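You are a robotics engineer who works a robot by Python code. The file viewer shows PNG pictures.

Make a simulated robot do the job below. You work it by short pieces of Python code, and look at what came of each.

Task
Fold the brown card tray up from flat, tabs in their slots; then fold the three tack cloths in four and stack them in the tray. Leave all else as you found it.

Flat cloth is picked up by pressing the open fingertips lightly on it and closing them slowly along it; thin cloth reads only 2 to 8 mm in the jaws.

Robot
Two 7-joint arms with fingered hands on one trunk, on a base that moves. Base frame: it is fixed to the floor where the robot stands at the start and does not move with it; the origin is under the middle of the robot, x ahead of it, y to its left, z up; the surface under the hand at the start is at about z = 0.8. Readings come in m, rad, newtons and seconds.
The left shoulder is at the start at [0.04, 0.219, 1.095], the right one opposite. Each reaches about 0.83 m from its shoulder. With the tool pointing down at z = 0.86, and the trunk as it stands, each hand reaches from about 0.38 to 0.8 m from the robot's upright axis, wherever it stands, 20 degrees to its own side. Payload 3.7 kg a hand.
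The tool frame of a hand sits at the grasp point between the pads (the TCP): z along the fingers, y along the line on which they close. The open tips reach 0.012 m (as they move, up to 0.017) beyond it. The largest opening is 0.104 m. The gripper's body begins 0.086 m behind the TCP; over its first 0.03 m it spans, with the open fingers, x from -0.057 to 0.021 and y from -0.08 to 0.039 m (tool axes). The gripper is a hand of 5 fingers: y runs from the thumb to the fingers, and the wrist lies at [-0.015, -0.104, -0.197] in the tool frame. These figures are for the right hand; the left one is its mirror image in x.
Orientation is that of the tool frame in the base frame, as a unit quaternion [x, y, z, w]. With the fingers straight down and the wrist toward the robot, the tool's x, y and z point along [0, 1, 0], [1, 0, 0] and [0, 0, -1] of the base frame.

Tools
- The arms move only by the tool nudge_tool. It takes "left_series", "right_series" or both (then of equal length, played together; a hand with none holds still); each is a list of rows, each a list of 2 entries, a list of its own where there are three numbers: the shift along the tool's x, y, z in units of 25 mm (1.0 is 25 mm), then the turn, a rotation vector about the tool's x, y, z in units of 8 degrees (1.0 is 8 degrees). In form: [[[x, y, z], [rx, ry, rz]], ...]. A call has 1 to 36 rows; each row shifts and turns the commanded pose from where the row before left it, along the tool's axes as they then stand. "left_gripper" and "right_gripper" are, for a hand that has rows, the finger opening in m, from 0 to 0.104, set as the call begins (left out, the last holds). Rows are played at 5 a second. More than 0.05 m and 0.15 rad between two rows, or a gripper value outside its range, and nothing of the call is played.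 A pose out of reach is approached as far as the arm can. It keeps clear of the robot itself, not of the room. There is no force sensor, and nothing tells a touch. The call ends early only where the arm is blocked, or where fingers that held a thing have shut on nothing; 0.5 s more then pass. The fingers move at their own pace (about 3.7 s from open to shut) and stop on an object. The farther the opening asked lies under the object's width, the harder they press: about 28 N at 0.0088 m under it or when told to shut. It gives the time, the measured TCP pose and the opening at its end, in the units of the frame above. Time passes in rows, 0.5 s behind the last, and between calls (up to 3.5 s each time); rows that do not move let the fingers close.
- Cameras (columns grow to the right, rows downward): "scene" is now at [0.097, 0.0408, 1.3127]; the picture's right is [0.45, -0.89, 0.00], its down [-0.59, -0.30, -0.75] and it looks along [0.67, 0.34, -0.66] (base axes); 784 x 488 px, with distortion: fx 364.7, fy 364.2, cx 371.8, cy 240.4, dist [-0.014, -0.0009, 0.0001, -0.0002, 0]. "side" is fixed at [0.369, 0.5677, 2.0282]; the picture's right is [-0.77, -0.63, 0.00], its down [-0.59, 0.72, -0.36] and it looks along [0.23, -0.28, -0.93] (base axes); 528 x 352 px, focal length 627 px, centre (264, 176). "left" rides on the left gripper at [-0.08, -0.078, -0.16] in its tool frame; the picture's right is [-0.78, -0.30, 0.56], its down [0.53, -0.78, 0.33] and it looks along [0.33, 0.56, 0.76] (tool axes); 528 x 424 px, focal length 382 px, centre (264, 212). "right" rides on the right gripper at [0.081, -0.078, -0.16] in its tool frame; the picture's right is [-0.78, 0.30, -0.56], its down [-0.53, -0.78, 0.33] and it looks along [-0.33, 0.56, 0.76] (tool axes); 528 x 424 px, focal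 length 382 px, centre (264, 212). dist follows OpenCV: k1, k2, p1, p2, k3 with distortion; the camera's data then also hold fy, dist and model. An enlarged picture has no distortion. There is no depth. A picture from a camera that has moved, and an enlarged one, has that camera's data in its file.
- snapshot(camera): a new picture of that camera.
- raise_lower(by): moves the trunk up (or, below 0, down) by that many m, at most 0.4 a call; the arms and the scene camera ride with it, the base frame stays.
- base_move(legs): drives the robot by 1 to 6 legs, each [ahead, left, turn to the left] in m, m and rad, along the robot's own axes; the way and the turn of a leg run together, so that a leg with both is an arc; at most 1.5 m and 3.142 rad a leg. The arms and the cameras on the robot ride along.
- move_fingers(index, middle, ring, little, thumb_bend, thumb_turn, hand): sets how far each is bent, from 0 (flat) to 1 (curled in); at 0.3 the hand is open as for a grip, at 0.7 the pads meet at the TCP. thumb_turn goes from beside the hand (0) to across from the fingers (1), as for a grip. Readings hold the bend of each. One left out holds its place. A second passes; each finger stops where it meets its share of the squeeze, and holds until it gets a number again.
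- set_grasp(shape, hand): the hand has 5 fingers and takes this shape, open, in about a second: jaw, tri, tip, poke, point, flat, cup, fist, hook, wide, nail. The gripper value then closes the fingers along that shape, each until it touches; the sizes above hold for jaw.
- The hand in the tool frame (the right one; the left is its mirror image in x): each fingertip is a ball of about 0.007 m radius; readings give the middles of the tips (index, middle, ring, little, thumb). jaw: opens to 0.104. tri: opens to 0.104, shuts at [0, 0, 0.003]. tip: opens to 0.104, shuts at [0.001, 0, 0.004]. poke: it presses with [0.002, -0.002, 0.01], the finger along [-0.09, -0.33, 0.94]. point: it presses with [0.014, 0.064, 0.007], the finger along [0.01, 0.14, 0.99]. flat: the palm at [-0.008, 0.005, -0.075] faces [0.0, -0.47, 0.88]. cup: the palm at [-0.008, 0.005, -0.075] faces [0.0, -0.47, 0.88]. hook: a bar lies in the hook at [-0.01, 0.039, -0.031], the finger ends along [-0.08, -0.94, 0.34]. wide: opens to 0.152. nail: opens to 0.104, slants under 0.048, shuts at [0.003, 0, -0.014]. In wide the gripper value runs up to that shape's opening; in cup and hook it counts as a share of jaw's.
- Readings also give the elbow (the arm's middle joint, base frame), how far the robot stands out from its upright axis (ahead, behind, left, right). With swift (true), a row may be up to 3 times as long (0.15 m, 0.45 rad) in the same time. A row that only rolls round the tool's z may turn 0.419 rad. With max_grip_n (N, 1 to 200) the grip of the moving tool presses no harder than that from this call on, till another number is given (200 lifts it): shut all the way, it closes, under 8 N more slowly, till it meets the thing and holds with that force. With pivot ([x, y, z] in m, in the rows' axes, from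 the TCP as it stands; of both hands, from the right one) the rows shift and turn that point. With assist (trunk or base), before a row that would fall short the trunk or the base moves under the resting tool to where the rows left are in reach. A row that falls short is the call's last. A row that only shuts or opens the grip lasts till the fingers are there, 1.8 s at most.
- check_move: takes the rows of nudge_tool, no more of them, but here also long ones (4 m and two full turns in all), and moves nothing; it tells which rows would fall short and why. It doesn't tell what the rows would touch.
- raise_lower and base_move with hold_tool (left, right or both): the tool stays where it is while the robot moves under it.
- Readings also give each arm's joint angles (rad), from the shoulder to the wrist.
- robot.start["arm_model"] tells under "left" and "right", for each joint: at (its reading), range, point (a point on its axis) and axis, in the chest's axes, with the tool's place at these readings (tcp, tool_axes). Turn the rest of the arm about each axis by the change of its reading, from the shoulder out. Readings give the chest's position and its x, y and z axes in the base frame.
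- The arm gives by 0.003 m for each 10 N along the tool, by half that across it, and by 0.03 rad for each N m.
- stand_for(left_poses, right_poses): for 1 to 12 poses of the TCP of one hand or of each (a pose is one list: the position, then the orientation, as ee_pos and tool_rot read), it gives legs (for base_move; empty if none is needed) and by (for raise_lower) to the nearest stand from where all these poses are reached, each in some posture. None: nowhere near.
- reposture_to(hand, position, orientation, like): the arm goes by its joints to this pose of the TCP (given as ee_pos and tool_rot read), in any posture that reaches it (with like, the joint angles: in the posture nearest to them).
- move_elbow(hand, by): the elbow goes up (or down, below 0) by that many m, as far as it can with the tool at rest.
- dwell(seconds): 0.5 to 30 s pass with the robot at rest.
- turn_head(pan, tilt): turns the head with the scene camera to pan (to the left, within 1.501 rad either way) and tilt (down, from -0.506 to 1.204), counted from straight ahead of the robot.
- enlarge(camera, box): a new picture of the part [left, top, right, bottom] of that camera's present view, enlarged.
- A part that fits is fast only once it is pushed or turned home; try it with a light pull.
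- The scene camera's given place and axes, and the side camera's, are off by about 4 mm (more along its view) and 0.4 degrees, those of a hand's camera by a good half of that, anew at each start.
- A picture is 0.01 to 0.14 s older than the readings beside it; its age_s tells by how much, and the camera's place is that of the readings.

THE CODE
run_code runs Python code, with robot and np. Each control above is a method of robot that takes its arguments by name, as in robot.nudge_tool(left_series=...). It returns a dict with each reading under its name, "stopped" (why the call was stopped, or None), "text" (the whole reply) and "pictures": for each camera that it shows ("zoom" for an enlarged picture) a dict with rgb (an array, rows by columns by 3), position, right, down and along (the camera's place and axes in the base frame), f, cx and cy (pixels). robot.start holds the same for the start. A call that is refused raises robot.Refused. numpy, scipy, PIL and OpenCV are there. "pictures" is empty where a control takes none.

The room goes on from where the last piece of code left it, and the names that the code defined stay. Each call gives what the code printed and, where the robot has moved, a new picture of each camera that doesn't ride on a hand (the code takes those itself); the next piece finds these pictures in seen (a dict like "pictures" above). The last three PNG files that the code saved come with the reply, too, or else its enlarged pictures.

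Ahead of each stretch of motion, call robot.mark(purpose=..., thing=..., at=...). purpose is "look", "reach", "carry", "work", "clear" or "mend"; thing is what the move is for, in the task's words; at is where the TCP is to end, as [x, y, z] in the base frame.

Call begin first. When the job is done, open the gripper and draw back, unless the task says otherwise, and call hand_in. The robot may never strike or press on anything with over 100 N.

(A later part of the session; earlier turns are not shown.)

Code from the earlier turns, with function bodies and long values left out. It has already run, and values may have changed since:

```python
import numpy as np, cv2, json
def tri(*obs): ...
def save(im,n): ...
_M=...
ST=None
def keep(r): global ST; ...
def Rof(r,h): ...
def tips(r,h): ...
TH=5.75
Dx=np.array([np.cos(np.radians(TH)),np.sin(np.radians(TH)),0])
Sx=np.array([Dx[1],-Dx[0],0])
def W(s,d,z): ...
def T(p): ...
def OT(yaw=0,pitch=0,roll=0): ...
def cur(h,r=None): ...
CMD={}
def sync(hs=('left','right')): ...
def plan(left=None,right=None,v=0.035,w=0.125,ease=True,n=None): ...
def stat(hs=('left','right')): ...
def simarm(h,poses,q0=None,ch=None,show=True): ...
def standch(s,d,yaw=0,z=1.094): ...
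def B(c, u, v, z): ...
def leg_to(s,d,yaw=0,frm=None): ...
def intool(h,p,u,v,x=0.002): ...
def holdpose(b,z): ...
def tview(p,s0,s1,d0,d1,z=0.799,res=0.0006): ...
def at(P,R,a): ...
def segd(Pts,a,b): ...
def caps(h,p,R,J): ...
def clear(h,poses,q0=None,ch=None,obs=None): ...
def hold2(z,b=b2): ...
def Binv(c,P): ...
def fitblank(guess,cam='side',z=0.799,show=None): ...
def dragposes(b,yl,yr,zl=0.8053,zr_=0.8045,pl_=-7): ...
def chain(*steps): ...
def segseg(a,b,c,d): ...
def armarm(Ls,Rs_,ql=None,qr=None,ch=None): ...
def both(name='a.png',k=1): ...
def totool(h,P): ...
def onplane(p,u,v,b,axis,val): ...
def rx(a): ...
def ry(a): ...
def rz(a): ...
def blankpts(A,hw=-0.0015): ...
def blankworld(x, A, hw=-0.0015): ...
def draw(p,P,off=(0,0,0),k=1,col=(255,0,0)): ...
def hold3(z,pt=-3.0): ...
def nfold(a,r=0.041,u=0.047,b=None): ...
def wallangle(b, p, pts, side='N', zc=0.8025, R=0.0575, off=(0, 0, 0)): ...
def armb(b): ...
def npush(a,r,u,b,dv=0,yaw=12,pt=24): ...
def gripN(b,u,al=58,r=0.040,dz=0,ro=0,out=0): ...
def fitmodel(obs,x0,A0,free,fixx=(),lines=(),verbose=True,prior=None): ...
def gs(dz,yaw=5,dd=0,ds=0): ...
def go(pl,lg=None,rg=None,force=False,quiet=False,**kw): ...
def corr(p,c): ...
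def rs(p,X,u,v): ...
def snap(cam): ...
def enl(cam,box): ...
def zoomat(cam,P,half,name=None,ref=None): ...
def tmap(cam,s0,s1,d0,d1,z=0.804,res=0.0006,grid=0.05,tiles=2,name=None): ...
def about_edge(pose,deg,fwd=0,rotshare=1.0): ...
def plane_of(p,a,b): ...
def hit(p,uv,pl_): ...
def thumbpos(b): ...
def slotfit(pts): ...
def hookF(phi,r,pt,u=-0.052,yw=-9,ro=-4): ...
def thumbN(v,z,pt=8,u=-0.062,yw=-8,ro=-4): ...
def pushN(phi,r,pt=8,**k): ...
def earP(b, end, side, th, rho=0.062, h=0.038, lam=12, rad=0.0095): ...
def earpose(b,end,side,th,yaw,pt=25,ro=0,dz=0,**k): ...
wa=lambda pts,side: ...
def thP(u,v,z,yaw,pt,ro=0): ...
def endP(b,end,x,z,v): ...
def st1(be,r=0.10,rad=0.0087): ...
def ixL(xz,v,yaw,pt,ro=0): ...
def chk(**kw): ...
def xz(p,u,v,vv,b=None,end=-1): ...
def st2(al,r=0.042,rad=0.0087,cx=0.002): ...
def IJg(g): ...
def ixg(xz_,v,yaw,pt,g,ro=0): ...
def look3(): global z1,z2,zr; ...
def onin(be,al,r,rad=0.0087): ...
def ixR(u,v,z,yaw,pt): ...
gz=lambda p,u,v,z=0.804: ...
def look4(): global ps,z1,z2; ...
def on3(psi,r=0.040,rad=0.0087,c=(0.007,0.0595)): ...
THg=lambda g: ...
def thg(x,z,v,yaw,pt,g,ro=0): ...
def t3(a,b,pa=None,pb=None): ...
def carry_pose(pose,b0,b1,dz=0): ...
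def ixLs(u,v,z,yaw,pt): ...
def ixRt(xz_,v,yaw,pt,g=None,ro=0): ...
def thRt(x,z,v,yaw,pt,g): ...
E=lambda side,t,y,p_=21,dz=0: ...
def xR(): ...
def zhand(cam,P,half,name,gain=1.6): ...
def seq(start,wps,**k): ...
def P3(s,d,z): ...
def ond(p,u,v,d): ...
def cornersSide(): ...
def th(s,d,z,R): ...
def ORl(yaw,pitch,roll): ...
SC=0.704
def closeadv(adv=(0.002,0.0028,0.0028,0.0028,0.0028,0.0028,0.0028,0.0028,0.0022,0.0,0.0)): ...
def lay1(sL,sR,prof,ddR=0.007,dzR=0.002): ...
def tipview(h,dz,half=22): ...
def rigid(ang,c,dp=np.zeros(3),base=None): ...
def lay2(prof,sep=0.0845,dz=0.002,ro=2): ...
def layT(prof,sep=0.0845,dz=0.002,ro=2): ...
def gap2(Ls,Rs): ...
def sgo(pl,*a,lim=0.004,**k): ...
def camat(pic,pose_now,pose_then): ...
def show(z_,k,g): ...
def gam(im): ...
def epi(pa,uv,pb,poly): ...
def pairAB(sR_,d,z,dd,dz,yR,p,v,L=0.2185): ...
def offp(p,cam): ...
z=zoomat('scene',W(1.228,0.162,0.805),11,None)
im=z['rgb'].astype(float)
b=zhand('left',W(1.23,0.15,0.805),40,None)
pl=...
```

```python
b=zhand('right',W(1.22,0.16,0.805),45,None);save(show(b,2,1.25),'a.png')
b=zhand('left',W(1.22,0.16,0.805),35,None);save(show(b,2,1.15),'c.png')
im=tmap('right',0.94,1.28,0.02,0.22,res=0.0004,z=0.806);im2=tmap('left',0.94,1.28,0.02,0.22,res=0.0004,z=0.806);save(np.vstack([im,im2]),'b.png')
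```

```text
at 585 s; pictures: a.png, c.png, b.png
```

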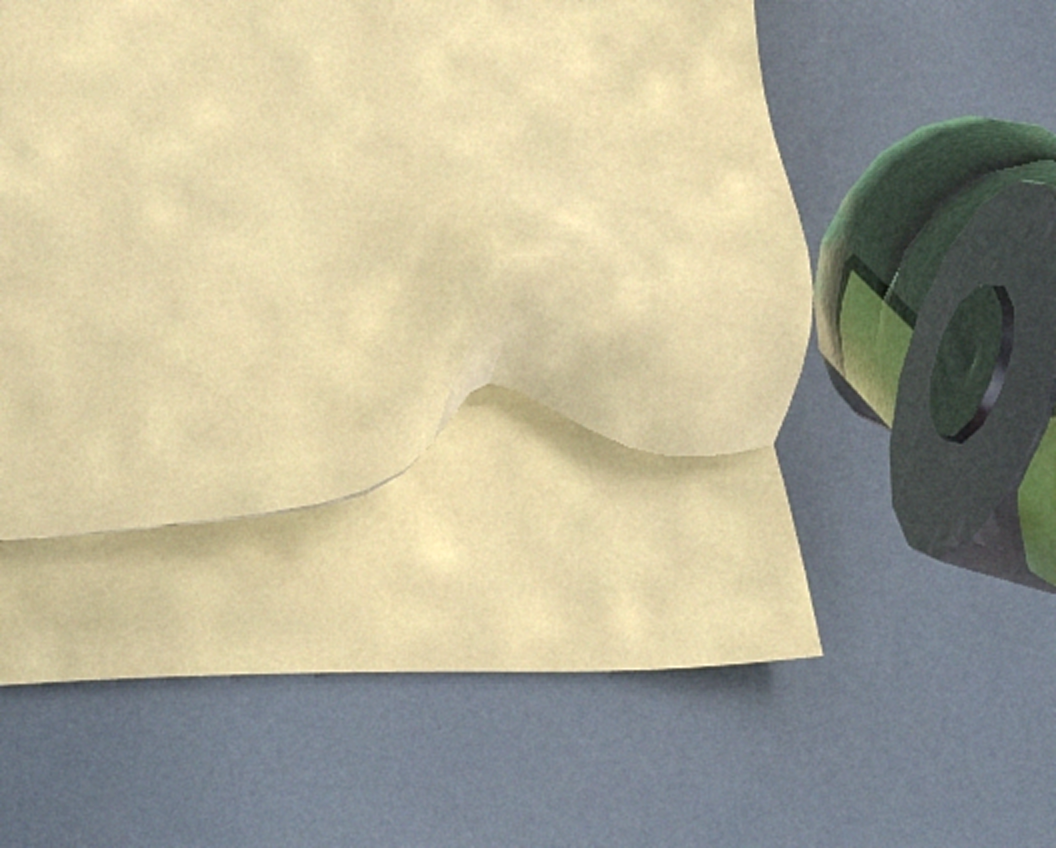

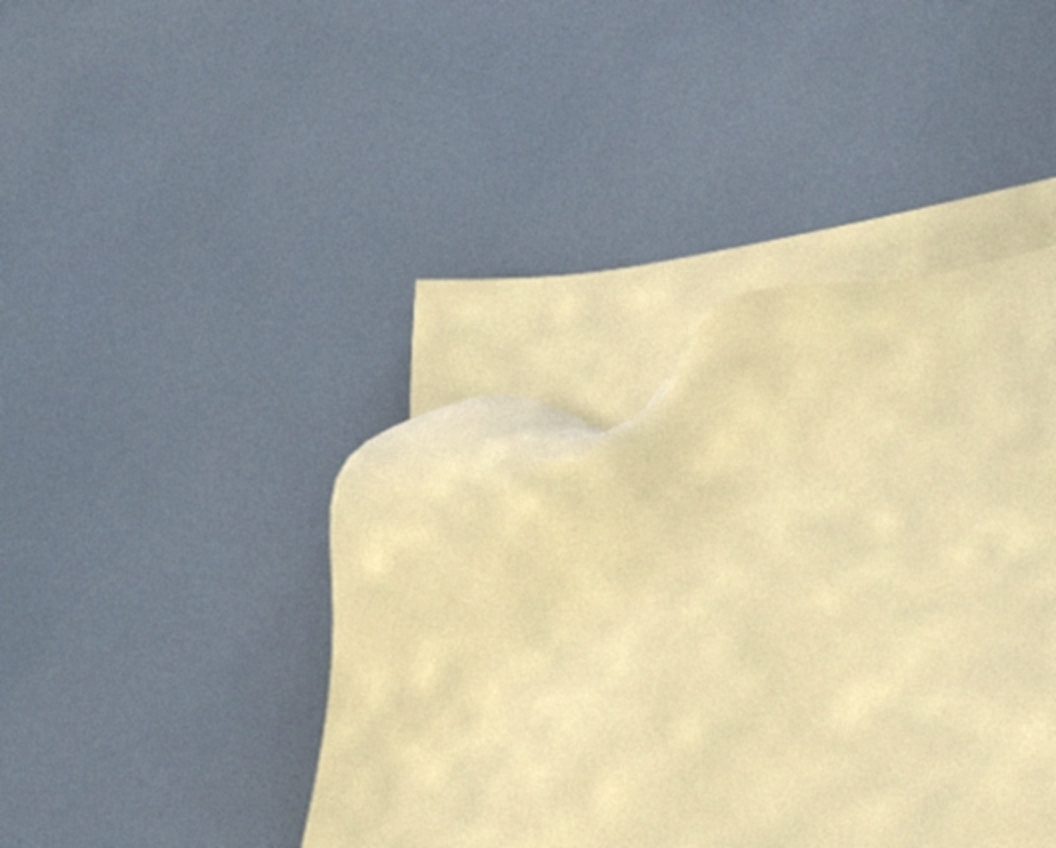

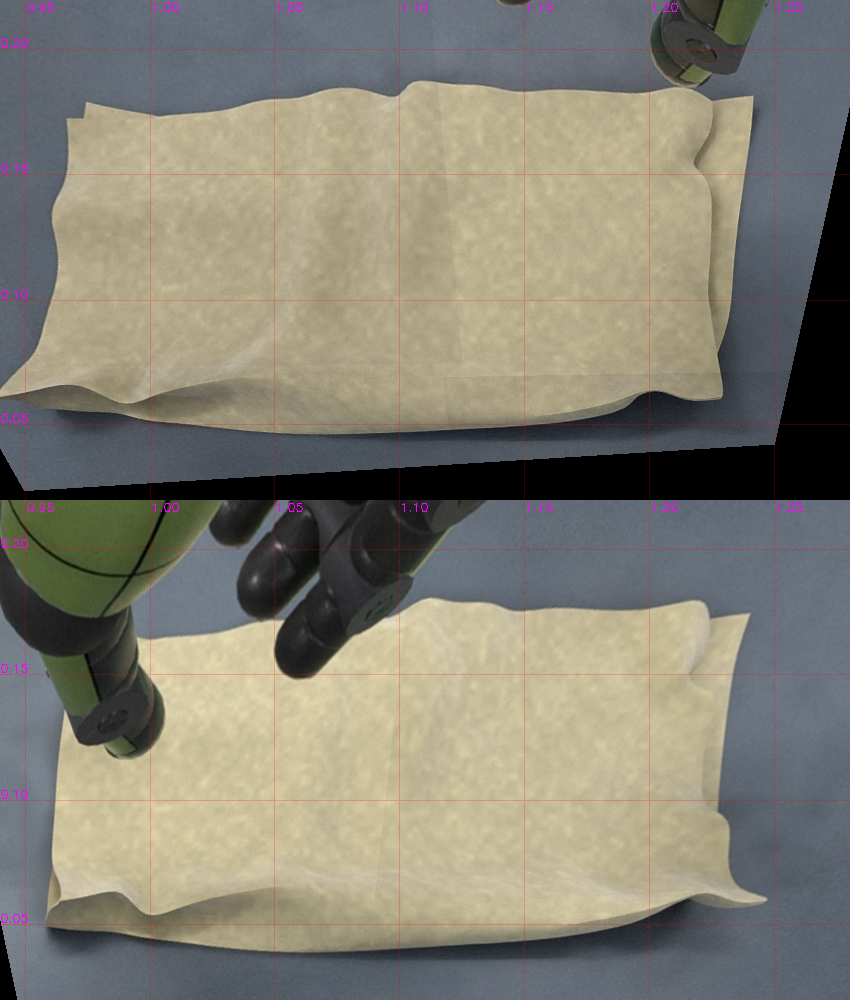

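```python
for h,yaw,p in (('left',-94,0.7),('right',86,0.9)):
    for ro in (0,2,4):
        R=OT(yaw,p,ro);t=np.array(ST[h+'_fingertips'])@R.T
        print(h,ro,[( (x@Sx).round(3),(x@Dx).round(3),x[2].round(4)) for x in t])
RL=OT(-94,0.7,0);RR=OT(86,0.9,3)
pl=plan(left=[(W(1.07,0.058,0.875),OT(-88,1,0),.025),(W(1.0955,0.0545,0.838),RL,.02),(W(1.0955,0.0545,0.8095),RL,.008)],
        right=[(W(1.13,0.153,0.878),OT(82,1,2),.025),(W(1.101,0.155,0.84),RR,.02),(W(1.101,0.155,0.8113),RR,.008)])
print(len(pl['left']),gap2(pl['left'],pl['right']),chk(**pl));_=clear('left',pl['left'])
```

```text
left 0 [(np.float64(0.02), np.float64(-0.007), np.float64(-0.0028)), (np.float64(0.021), np.float64(0.01), np.float64(-0.004)), (np.float64(0.023), np.float64(0.025), np.float64(0.0007)), (np.float64(0.026), np.float64(0.04), np.float64(0.013)), (np.float64(-0.021), np.float64(0.002), np.float64(-0.0029))]
left 2 [(np.float64(0.02), np.float64(-0.007), np.float64(-0.003)), (np.float64(0.021), np.float64(0.01), np.float64(-0.0035)), (np.float64(0.023), np.float64(0.025), np.float64(0.0016)), (np.float64(0.026), np.float64(0.039), np.float64(0.0144)), (np.float64(-0.021), np.float64(0.002), np.float64(-0.0029))]
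left 4 [(np.float64(0.02), np.float64(-0.007), np.float64(-0.0032)), (np.float64(0.021), np.float64(0.01), np.float64(-0.0031)), (np.float64(0.023), np.float64(0.025), np.float64(0.0025)), (np.float64(0.026), np.float64(0.039), np.float64(0.0158)), (np.float64(-0.021), np.float64(0.002), np.float64(-0.0028))]
right 0 [(np.float64(-0.022), np.float64(-0.004), np.float64(-0.003)), (np.float64(-0.021), np.float64(0.013), np.float64(-0.0036)), (np.float64(-0.02), np.float64(0.028), np.float64(-0.0002)), (np.float64(-0.02), np.float64(0.044), np.float64(0.0134)), (np.float64(0.022), np.float64(-0.002), np.float64(-0.0029))]
right 2 [(np.float64(-0.022), np.float64(-0.004), np.float64(-0.0028)), (np.float64(-0.021), np.float64(0.013), np.float64(-0.004)), (np.float64(-0.02), np.float64(0.028), np.float64(-0.0012)), (np.float64(-0.02), np.float64(0.044), np.float64(0.0119)), (np.float64(0.022), np.float64(-0.002), np.float64(-0.0029))]
right 4 [(np.float64(-0.022), np.float64(-0.004), np.float64(-0.0026)), (np.float64(-0.021), np.float64(0.012), np.float64(-0.0043)), (np.float64(-0.02), np.float64(0.028), np.float64(-0.0021)), (np.float64(-0.02), np.float64(0.044), np.float64(0.0104)), (np.float64(0.022), np.float64(-0.002), np.float64(-0.0029))]
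11 0.016432015403750708 every row is in reach
left board clearance {'upper': 0.35, 'fore': 0.224, 'wrist': 0.226, 'palm': 0.226, 'fing': 0.213, 'cam': 0.27} lowest elbow 1.12 max err 0.0000 limit margin 0.38
at 585 s; pictures: scene, side
```

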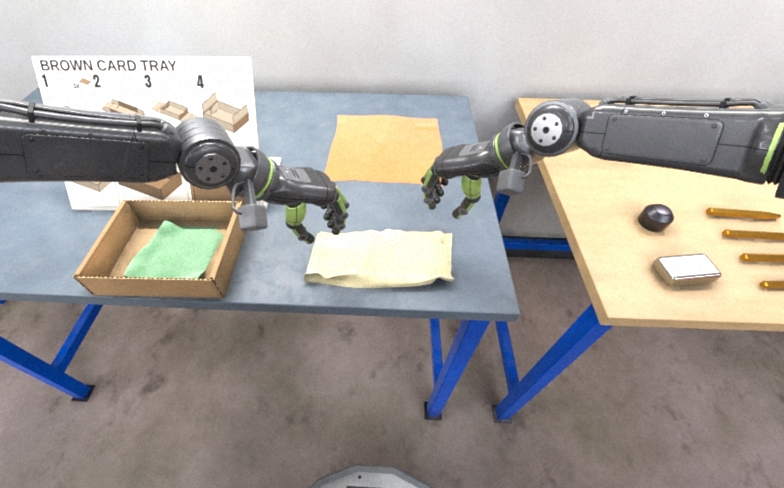

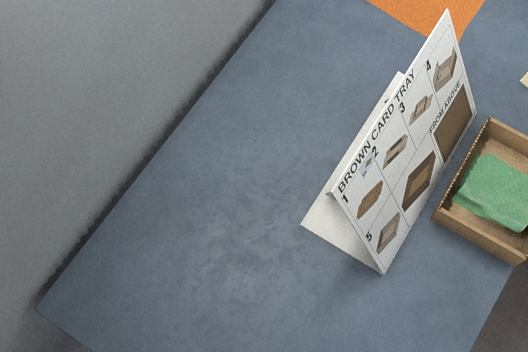

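```python
RL=OT(-94,0.7,1);RR=OT(86,0.9,2)
pl=plan(left=[(W(1.07,0.058,0.875),OT(-88,1,0),.025),(W(1.0955,0.0545,0.838),RL,.02),(W(1.0955,0.0545,0.8095),RL,.008)],
        right=[(W(1.13,0.153,0.878),OT(82,1,2),.025),(W(1.101,0.154,0.84),RR,.02),(W(1.101,0.154,0.8113),RR,.008)])
robot.mark(purpose='reach',thing='yellow tack cloth',at=[float(x) for x in pl['right'][-1][0]])
r=sgo(pl,lg=0.042,rg=0.042)
tmap('scene',0.9,1.3,0.0,0.25,res=0.0004,name='b.png')
P=both('c.png')
```

```text
hand gap 0.016 (start 0.100)
t 587.2 chest z 1.1519
left T [1.0967 0.0546 0.8121] err mm [1.2 0.1 2.6] rot err [-0.3 -0.1  0.3] gap 0.0426 bend [0.54, 0.54, 0.54, 0.54, 0.53, 1.0] elb [ 0.76  -0.074  1.122] 
    q [1.489, 0.454, -1.923, 1.508, 2.049, -0.653, -0.897]
right T [1.1004 0.1547 0.8145] err mm [-0.6  0.7  3.2] rot err [-0.2  0.  -0. ] gap 0.0418 bend [0.54, 0.54, 0.53, 0.55, 0.54, 1.0] elb [ 1.372 -0.061  1.1  ] 
    q [1.417, 0.22, -1.817, 0.909, 2.258, -0.895, -1.112]
at 587 s; pictures: scene, side, b.png, c.png
```

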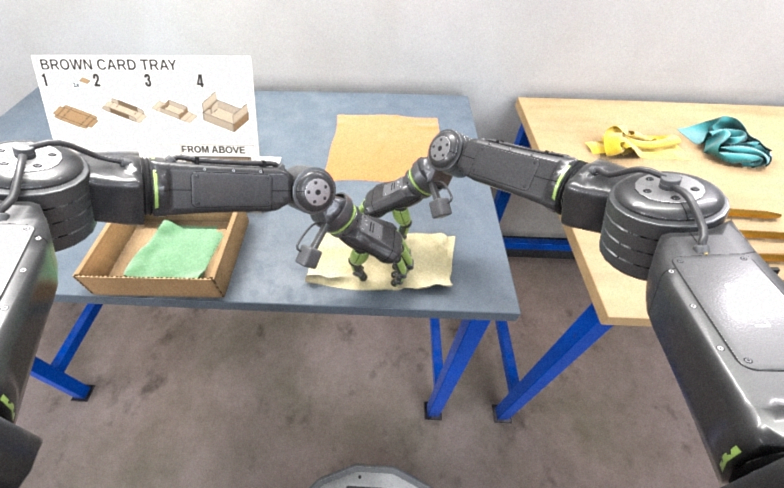

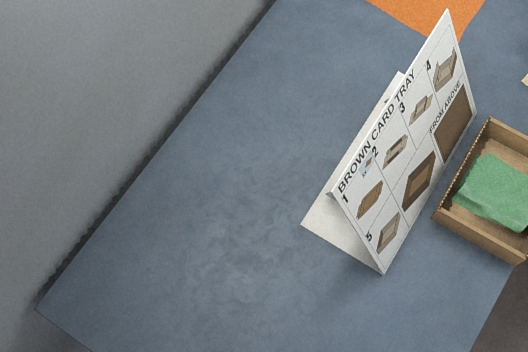

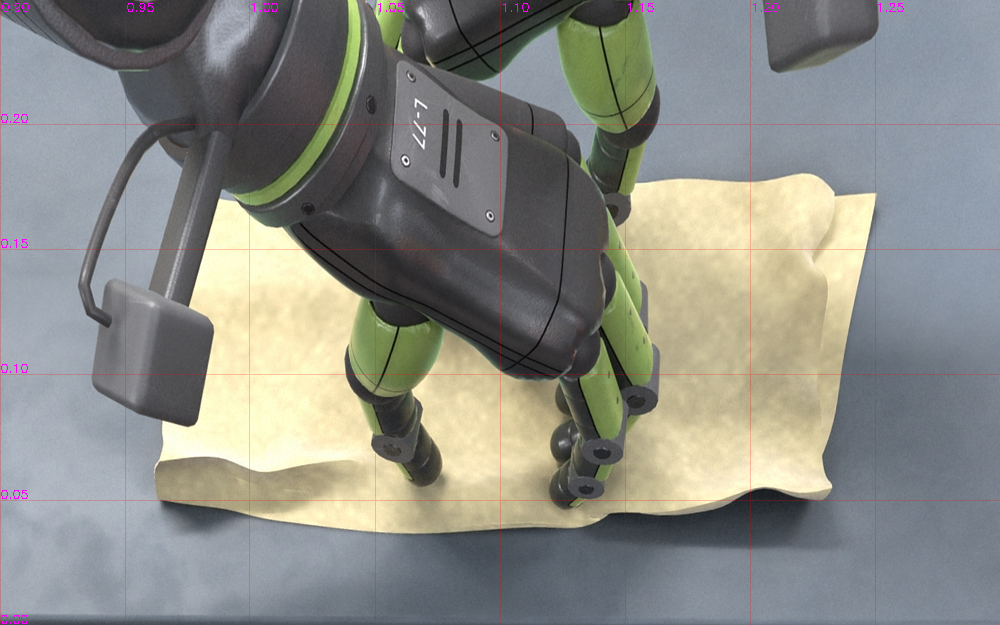

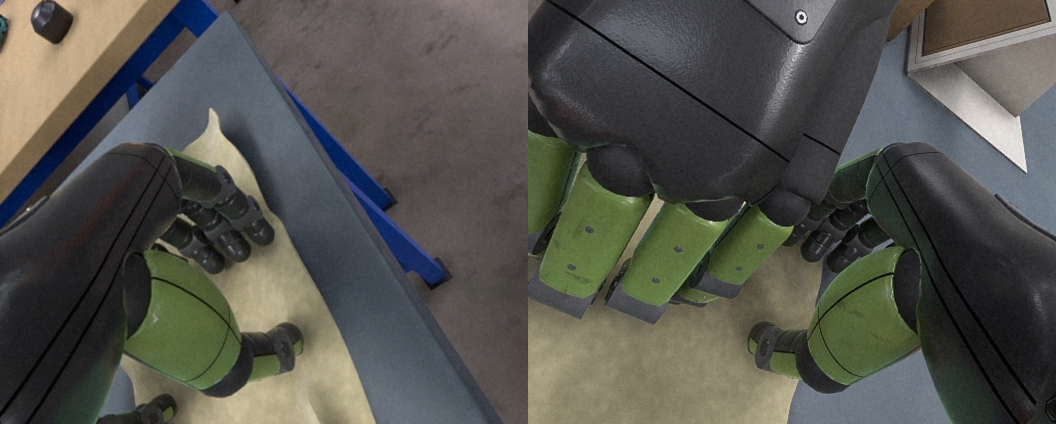

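```python
b=zhand('right',cur('right')[0],100,None);save(show(b,2,1.6),'a.png')
im=tmap('right',1.0,1.2,0.08,0.22,res=0.00025,z=0.805,grid=0.02);save(np.clip(im*1.5,0,255).astype('uint8'),'b.png')
im=tmap('left',0.94,1.2,0.02,0.22,res=0.0003,z=0.805,grid=0.02);save(np.clip(im*1.5,0,255).astype('uint8'),'c.png')
print([T(x).round(3) for x in tips(ST,'right')])
```

```text
[array([1.072, 0.151, 0.812]), array([1.072, 0.168, 0.811]), array([1.073, 0.184, 0.813]), array([1.074, 0.2  , 0.826]), array([1.129, 0.153, 0.811])]
at 587 s; pictures: a.png, b.png, c.png
```

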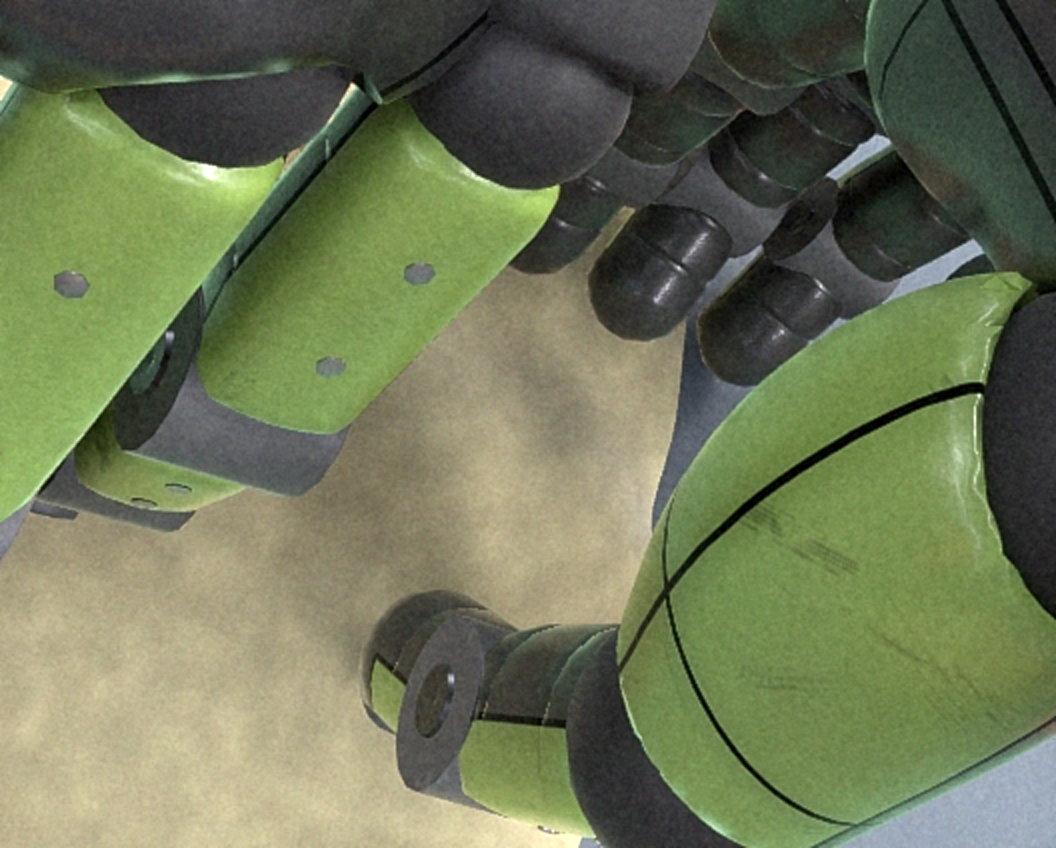

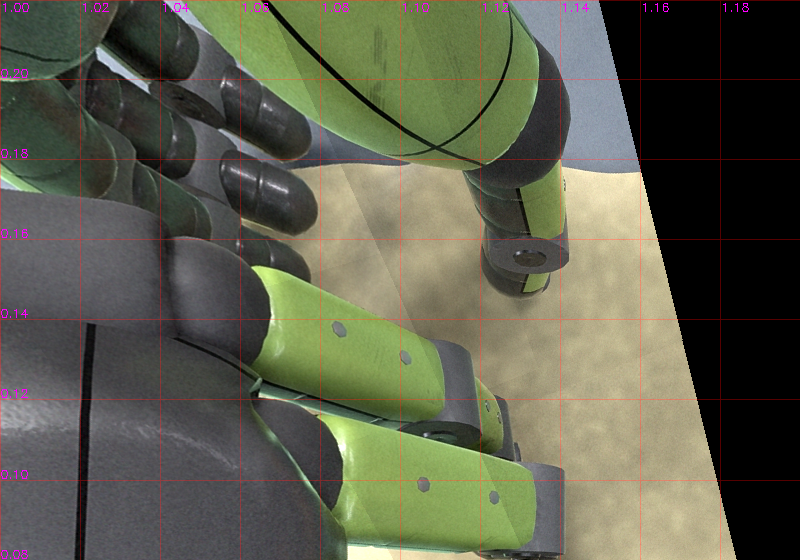

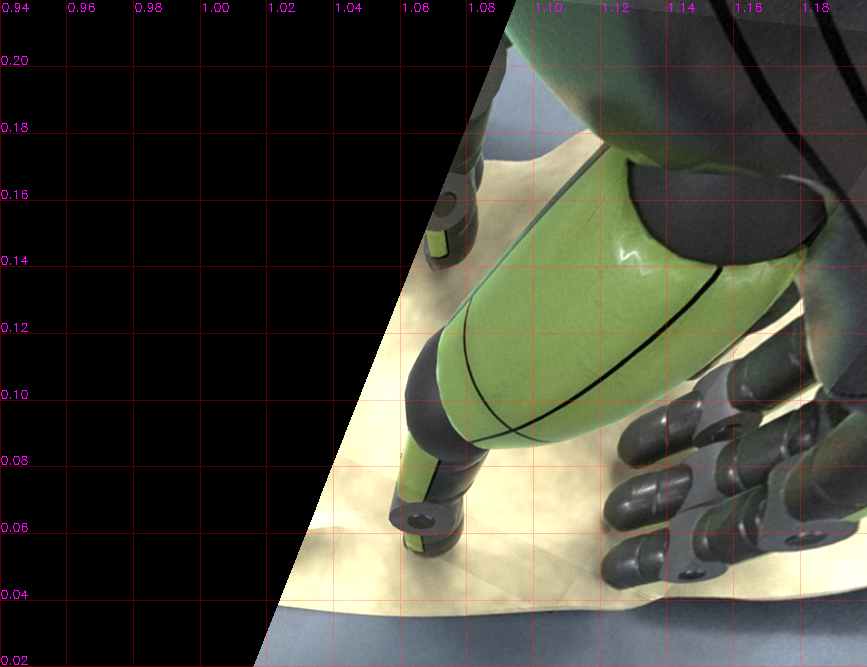

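```python
robot.mark(purpose='work',thing='yellow tack cloth',at=[float(x) for x in CMD['right'][0]])
r=go({h:[CMD[h]]*9 for h in ('left','right')},lg=0,rg=0)
tmap('scene',0.9,1.3,0.0,0.25,res=0.0004,name='b.png')
P=both('c.png')
a=zhand('left',cur('left')[0],60,None);b=zhand('right',cur('right')[0],60,None)
save(np.hstack([show(a,1,1.5),show(b,1,1.5)]),'a.png')
```

```text
t 591.4 chest z 1.1519
left T [1.0982 0.0562 0.8137] err mm [2.7 1.7 4.2] rot err [-0.2 -0.4  0.2] gap 0.0 bend [0.69, 0.7, 0.71, 0.72, 0.71, 1.0] elb [ 0.761 -0.073  1.123] 
    q [1.494, 0.45, -1.923, 1.504, 2.046, -0.654, -0.894]
right T [1.1003 0.1545 0.8151] err mm [-0.7  0.5  3.8] rot err [ 0.  0. -0.] gap 0.0 bend [0.69, 0.71, 0.72, 0.72, 0.7, 1.0] elb [ 1.371 -0.061  1.1  ] 
    q [1.417, 0.22, -1.815, 0.908, 2.258, -0.897, -1.114]
at 593 s; pictures: scene, side, b.png, c.png, a.png
```

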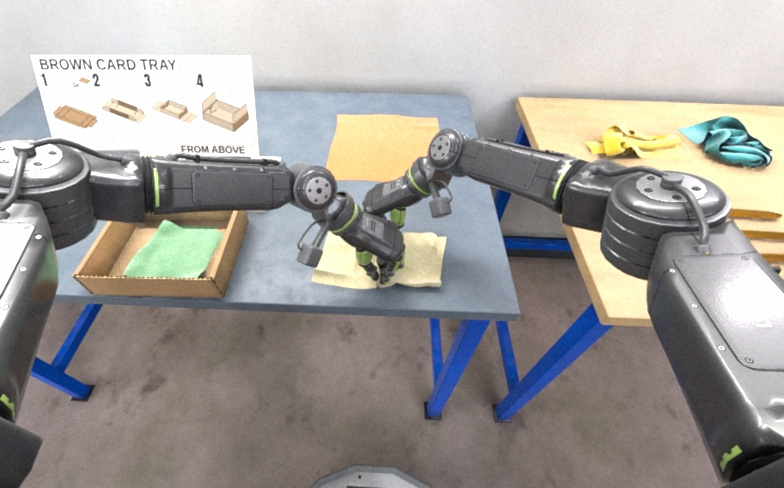

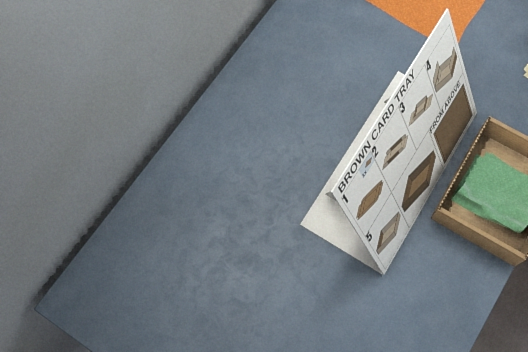

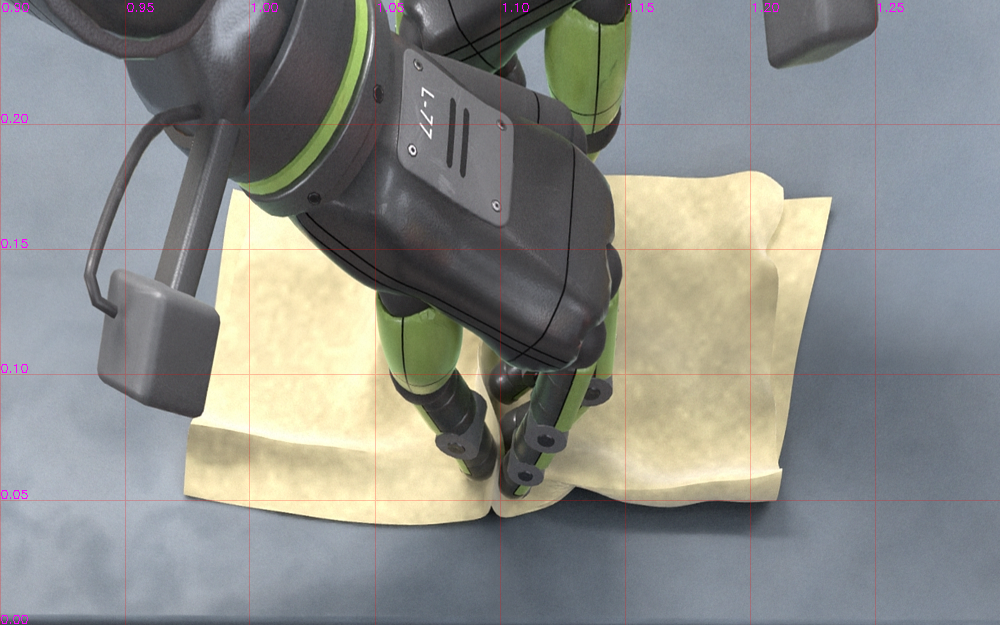

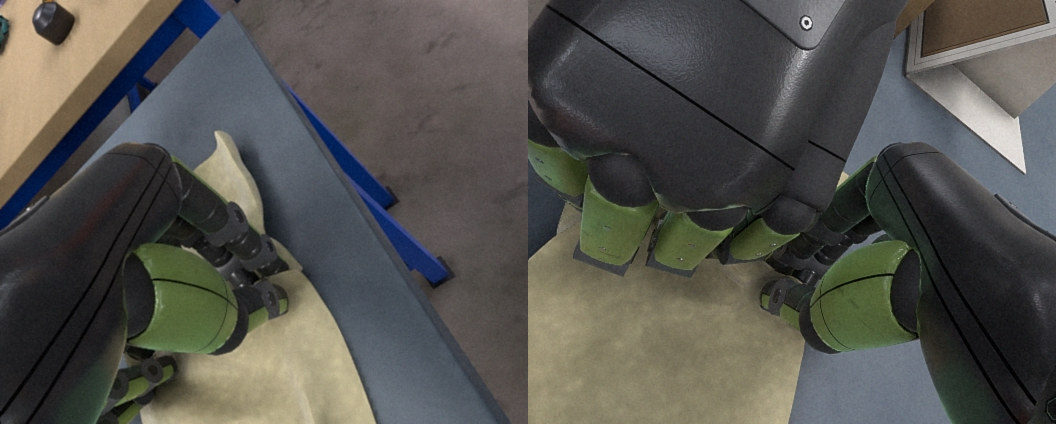

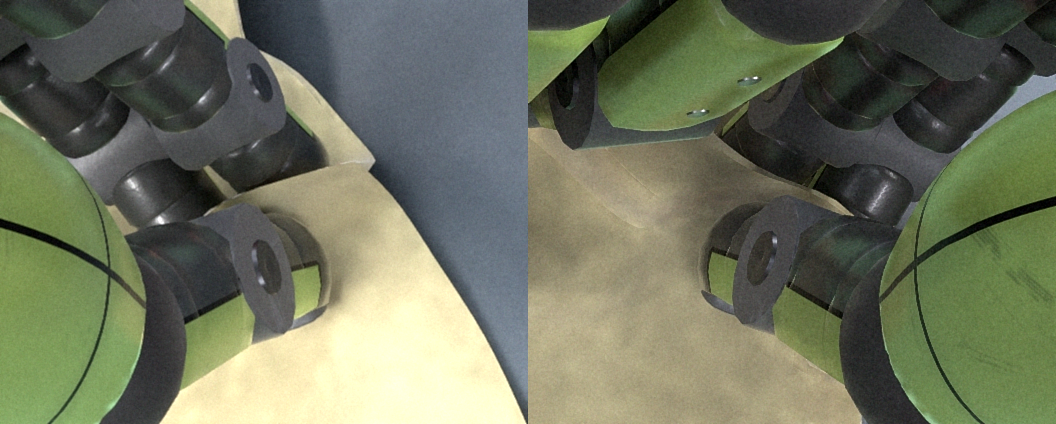

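```python
pl=plan(left=[(W(1.096,0.0545,0.84),OT(-94,0.7,1),.012),(W(1.098,0.05,0.92),OT(-92,0.7,1),.022),(W(1.099,0.046,1.015),OT(-90,0.7,1),.025)],
        right=[(W(1.101,0.154,0.842),OT(86,0.9,2),.012),(W(1.099,0.1495,0.922),OT(88,0.9,2),.022),(W(1.097,0.1455,1.017),OT(90,0.9,2),.025)])
robot.mark(purpose='work',thing='yellow tack cloth',at=[float(x) for x in pl['right'][-1][0]])
r=sgo(pl)
P=both('c.png')
z=zoomat('scene',W(1.1,0.09,0.93),70,None);save(show(z,1.5,1.0),'a.png')
```

```text
hand gap 0.024 (start 0.024)
t 595.5 chest z 1.1523
left T [1.1004 0.0473 1.02  ] err mm [1.4 1.3 5. ] rot err [-0.  -0.3 -0. ] gap 0.0 bend [0.69, 0.7, 0.71, 0.72, 0.71, 1.0] elb [ 0.74  -0.093  1.237] 
    q [1.885, 0.524, -1.791, 1.667, 2.166, -0.902, -0.595]
right T [1.0959 0.1456 1.0211] err mm [-1.1  0.1  4.1] rot err [-0.1  0.4  0.1] gap 0.0 bend [0.68, 0.71, 0.72, 0.72, 0.7, 1.0] elb [ 1.386 -0.064  1.209] 
    q [1.763, 0.267, -1.716, 1.026, 2.314, -1.185, -0.923]
at 596 s; pictures: scene, side, c.png, a.png
```

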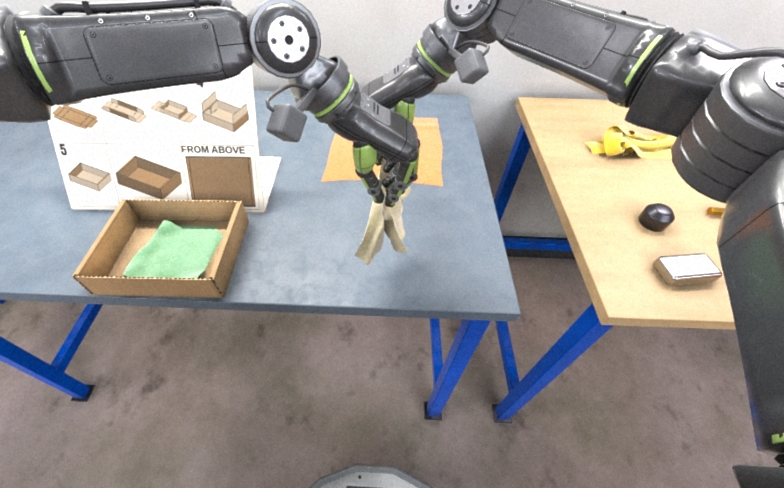

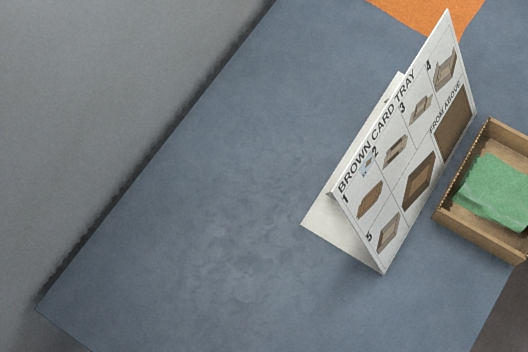

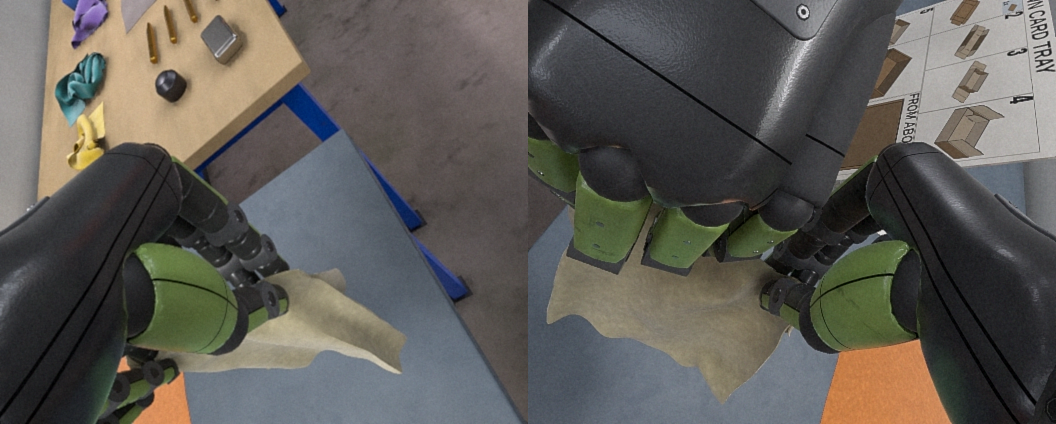

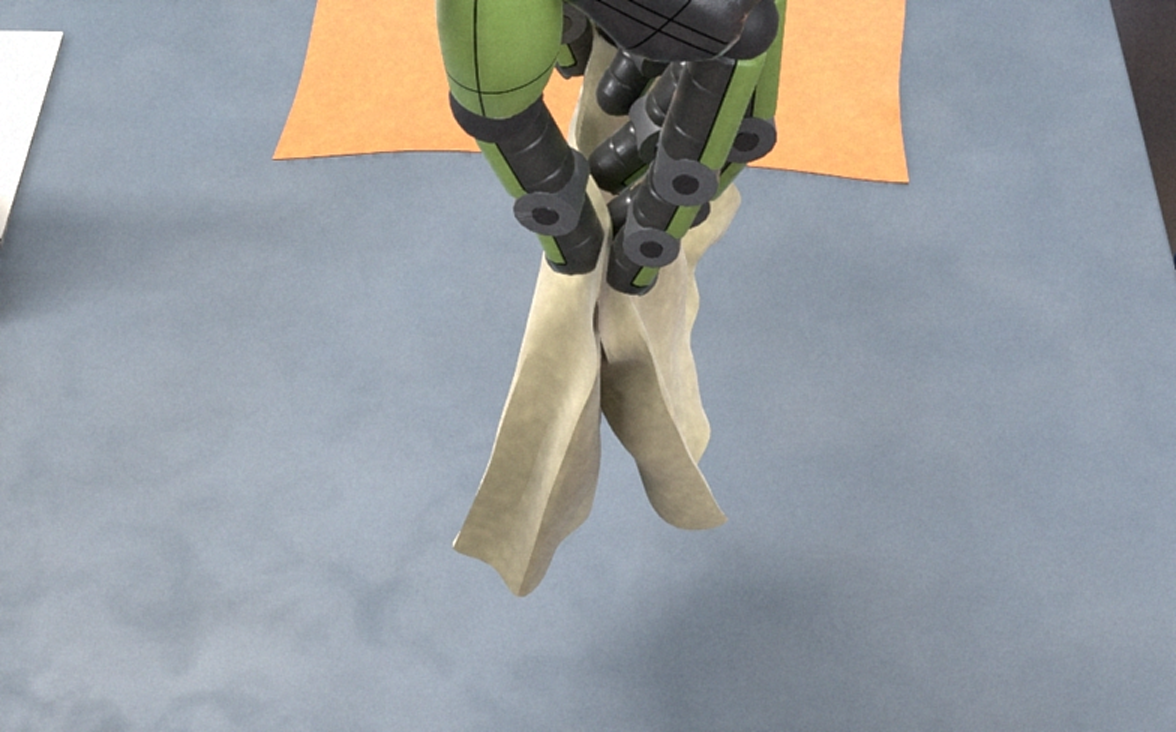

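```python
zl=enl('left',[140,200,420,424]);zr=enl('right',[10,200,290,424])
save(show(zl,1.8,1.4),'b.png');save(show(zr,1.8,1.7),'c.png')
zs=z
```

```text
at 600 s; pictures: b.png, c.png
```

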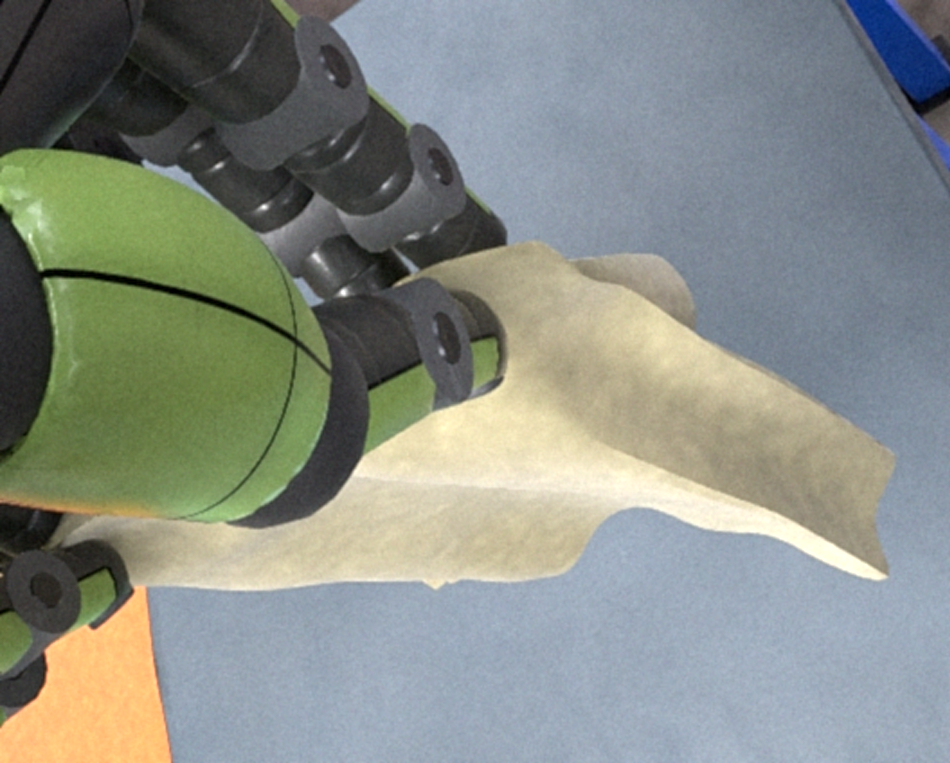

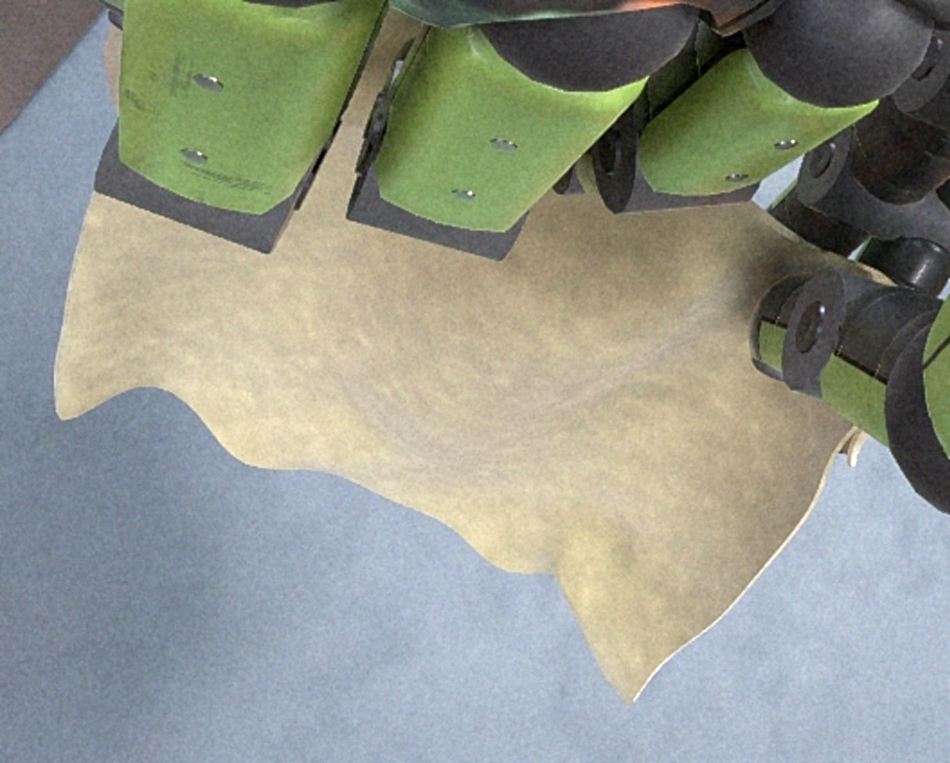

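```python
zr_=offp(zr,'right')
for nm,obs in [('L near outer',((zs,455/1.5,545/1.5),(zl,885/1.8,577/1.8))),('L near inner',((zs,522/1.5,596/1.5),(zl,893/1.8,455/1.8))),('R near',((zs,727/1.5,521/1.5),(zr_,62/1.8,418/1.8))),('R far',((zs,738/1.5,190/1.5),(zr_,633/1.8,703/1.8)))]:
    X,e=tri(*obs);print(nm,T(X).round(3),e)
print(leg_to(0.738,-0.404),ST['robot x, y, heading'])
```

```text
L near outer [1.058 0.039 0.903] [0.0017, 0.0017]
L near inner [1.08  0.029 0.891] [0.0013, 0.0013]
R near [1.141 0.059 0.896] [0.0032, 0.0032]
R far [1.149 0.172 0.933] [0.0002, 0.0002]
[0.005722169515429353, 0.36220618264268806, 0.005356431989673949] [-0.2012, -0.5229, 0.095]
at 600 s; pictures: none, as the robot has not moved
```

```python
tmap('scene',0.55,0.88,-0.03,0.24,res=0.0005,z=0.865,name='a.png',grid=0.02)
tmap('side',0.55,0.88,-0.03,0.24,res=0.0005,z=0.815,name='b.png',grid=0.02)
def lay3(prof,sep=0.0995,dz=0.002,roL=1,roR=2,sh=np.zeros(3)):
    return dict(left=[(W(SC+u+0.001,d,z)+sh,OT(-90,0.7+p,roL),v) for u,d,z,p,v in prof],right=[(W(SC+u-0.001,d+sep,z+dz)+sh,OT(90,0.9-p,roR),v) for u,d,z,p,v in prof])
prof=[(0.06,0.041,0.955,0,.02),(0.03,0.04,0.92,8,.015),(0.0,0.038,0.888,14,.012),(-0.025,0.036,0.862,14,.01),(-0.042,0.035,0.842,14,.008),(-0.048,0.035,0.835,14,.008)]
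for bs,bd in [(0.765,-0.404),(0.765,-0.39),(0.75,-0.40)]:
    sh=W(1.1,-0.411,0)-W(bs,bd,0);pl=plan(**lay3(prof,sh=sh));print(bs,bd,len(pl['left']),chk(**pl),gap2(pl['left'],pl['right']))
    for h in pl:
        res=simarm(h,pl[h],None,None,False);lo,hi=_M[h]['rng'].T;print(h,res[-1][0].round(2),min(np.minimum(r[0]-lo,hi-r[0]).min() for r in res))
```

```text
0.765 -0.404 19 every row is in reach 0.024085499963148717
left [ 1.31  0.9  -1.71  1.7   2.27 -0.71 -1.28] 0.5957469024594579
right [ 1.49 -0.21 -1.91  0.62  2.15 -1.06 -0.9 ] 0.19158692860677437
0.765 -0.39 20 every row is in reach 0.024085499963148745
left [ 1.32  0.93 -1.74  1.76  2.25 -0.67 -1.26] 0.6148912092762497
right [ 1.52 -0.16 -1.93  0.76  2.13 -1.01 -0.82] 0.24275976332784457
0.75 -0.4 19 every row is in reach 0.024085499963148745
left [ 1.32  0.88 -1.72  1.72  2.23 -0.67 -1.23] 0.6280821891350628
right [ 1.51 -0.14 -1.92  0.74  2.14 -1.03 -0.86] 0.2660444945658734
at 602 s; pictures: scene, side, a.png, b.png
```

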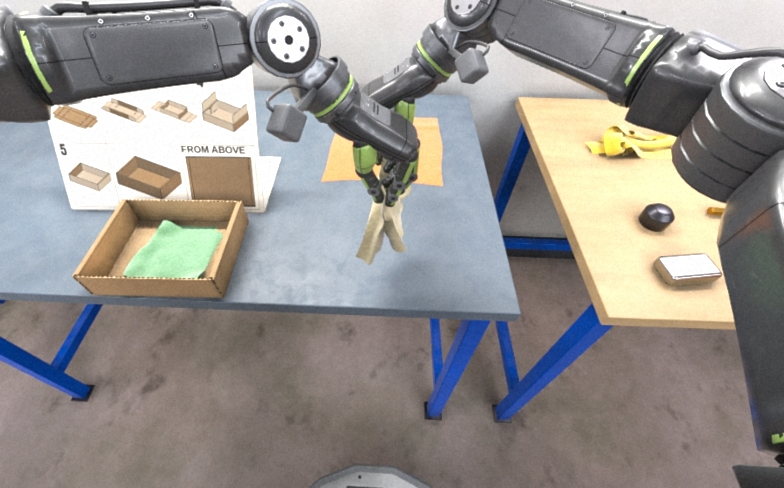

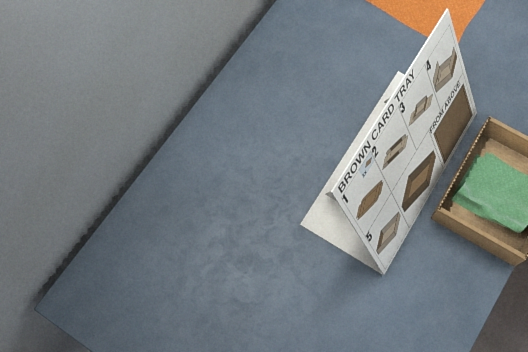

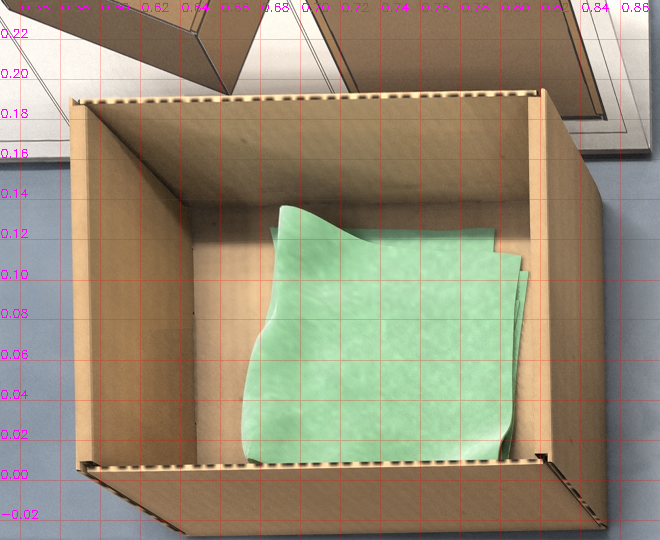

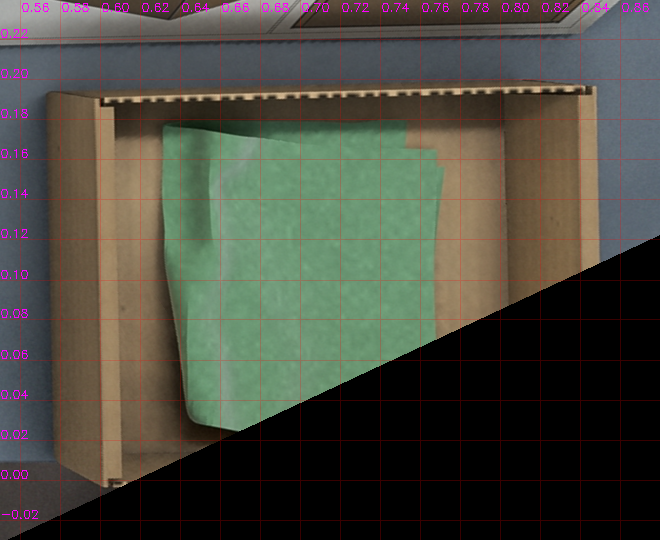

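```python
pl=plan(left=[(W(1.099,0.031,0.943),OT(-90,0.7+4,1),.025)],right=[(W(1.097,0.1305,0.945),OT(90,0.9-4,2),.025)])
robot.mark(purpose='carry',thing='yellow tack cloth',at=[float(x) for x in W(0.76,0.14,0.945)])
r=sgo(pl)
leg=leg_to(0.762,-0.400,0);print(leg)
keep(robot.base_move(legs=[leg]));print(ST['stopped']);sync();stat()
x,y,hd=ST['robot x, y, heading'];print(T(np.array([x,y,0])),np.degrees(hd)-TH)
P=both('c.png')
z=zoomat('scene',W(0.78,0.09,0.87),70,None);save(show(z,1.5,1.0),'a.png')
z=enl('side',[420,100,528,280]);save(show(z,1.5,1.3),'b.png')
```

```text
hand gap 0.024 (start 0.024)
t 603.3 chest z 1.151
left T [1.1007 0.0323 0.9473] err mm [1.7 1.3 4.3] rot err [ 0.1 -0.3  0. ] gap 0.0 bend [0.68, 0.7, 0.71, 0.72, 0.7, 1.0] elb [ 0.726 -0.092  1.199] 
    q [1.766, 0.574, -1.874, 1.768, 2.089, -0.696, -0.634]
right T [1.0958 0.1308 0.9485] err mm [-1.2  0.3  3.5] rot err [ 0.1  0.2 -0.1] gap 0.0 bend [0.69, 0.71, 0.72, 0.72, 0.7, 1.0] elb [ 1.39  -0.062  1.186] 
    q [1.698, 0.279, -1.806, 1.14, 2.246, -1.054, -0.894]
[0.009786437135513016, 0.33821695288942205, 0.005356431989673949]
None
t 606.2 chest z 1.1514
left T [0.7587 0.0442 0.9469] err mm [0. 0. 0.] rot err [0. 0. 0.] gap 0.0 bend [0.68, 0.7, 0.71, 0.72, 0.7, 1.0] elb [ 0.384 -0.082  1.198] 
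    q [1.763, 0.578, -1.871, 1.77, 2.089, -0.693, -0.639]
right T [0.753  0.1429 0.9488] err mm [0. 0. 0.] rot err [0. 0. 0.] gap 0.0 bend [0.68, 0.71, 0.72, 0.72, 0.7, 1.0] elb [ 1.049 -0.048  1.186] 
    q [1.698, 0.279, -1.806, 1.138, 2.246, -1.056, -0.895]
[ 0.7604 -0.3959  0.    ] -0.1350136077179318
at 608 s; pictures: scene, side, c.png, a.png, b.png
```

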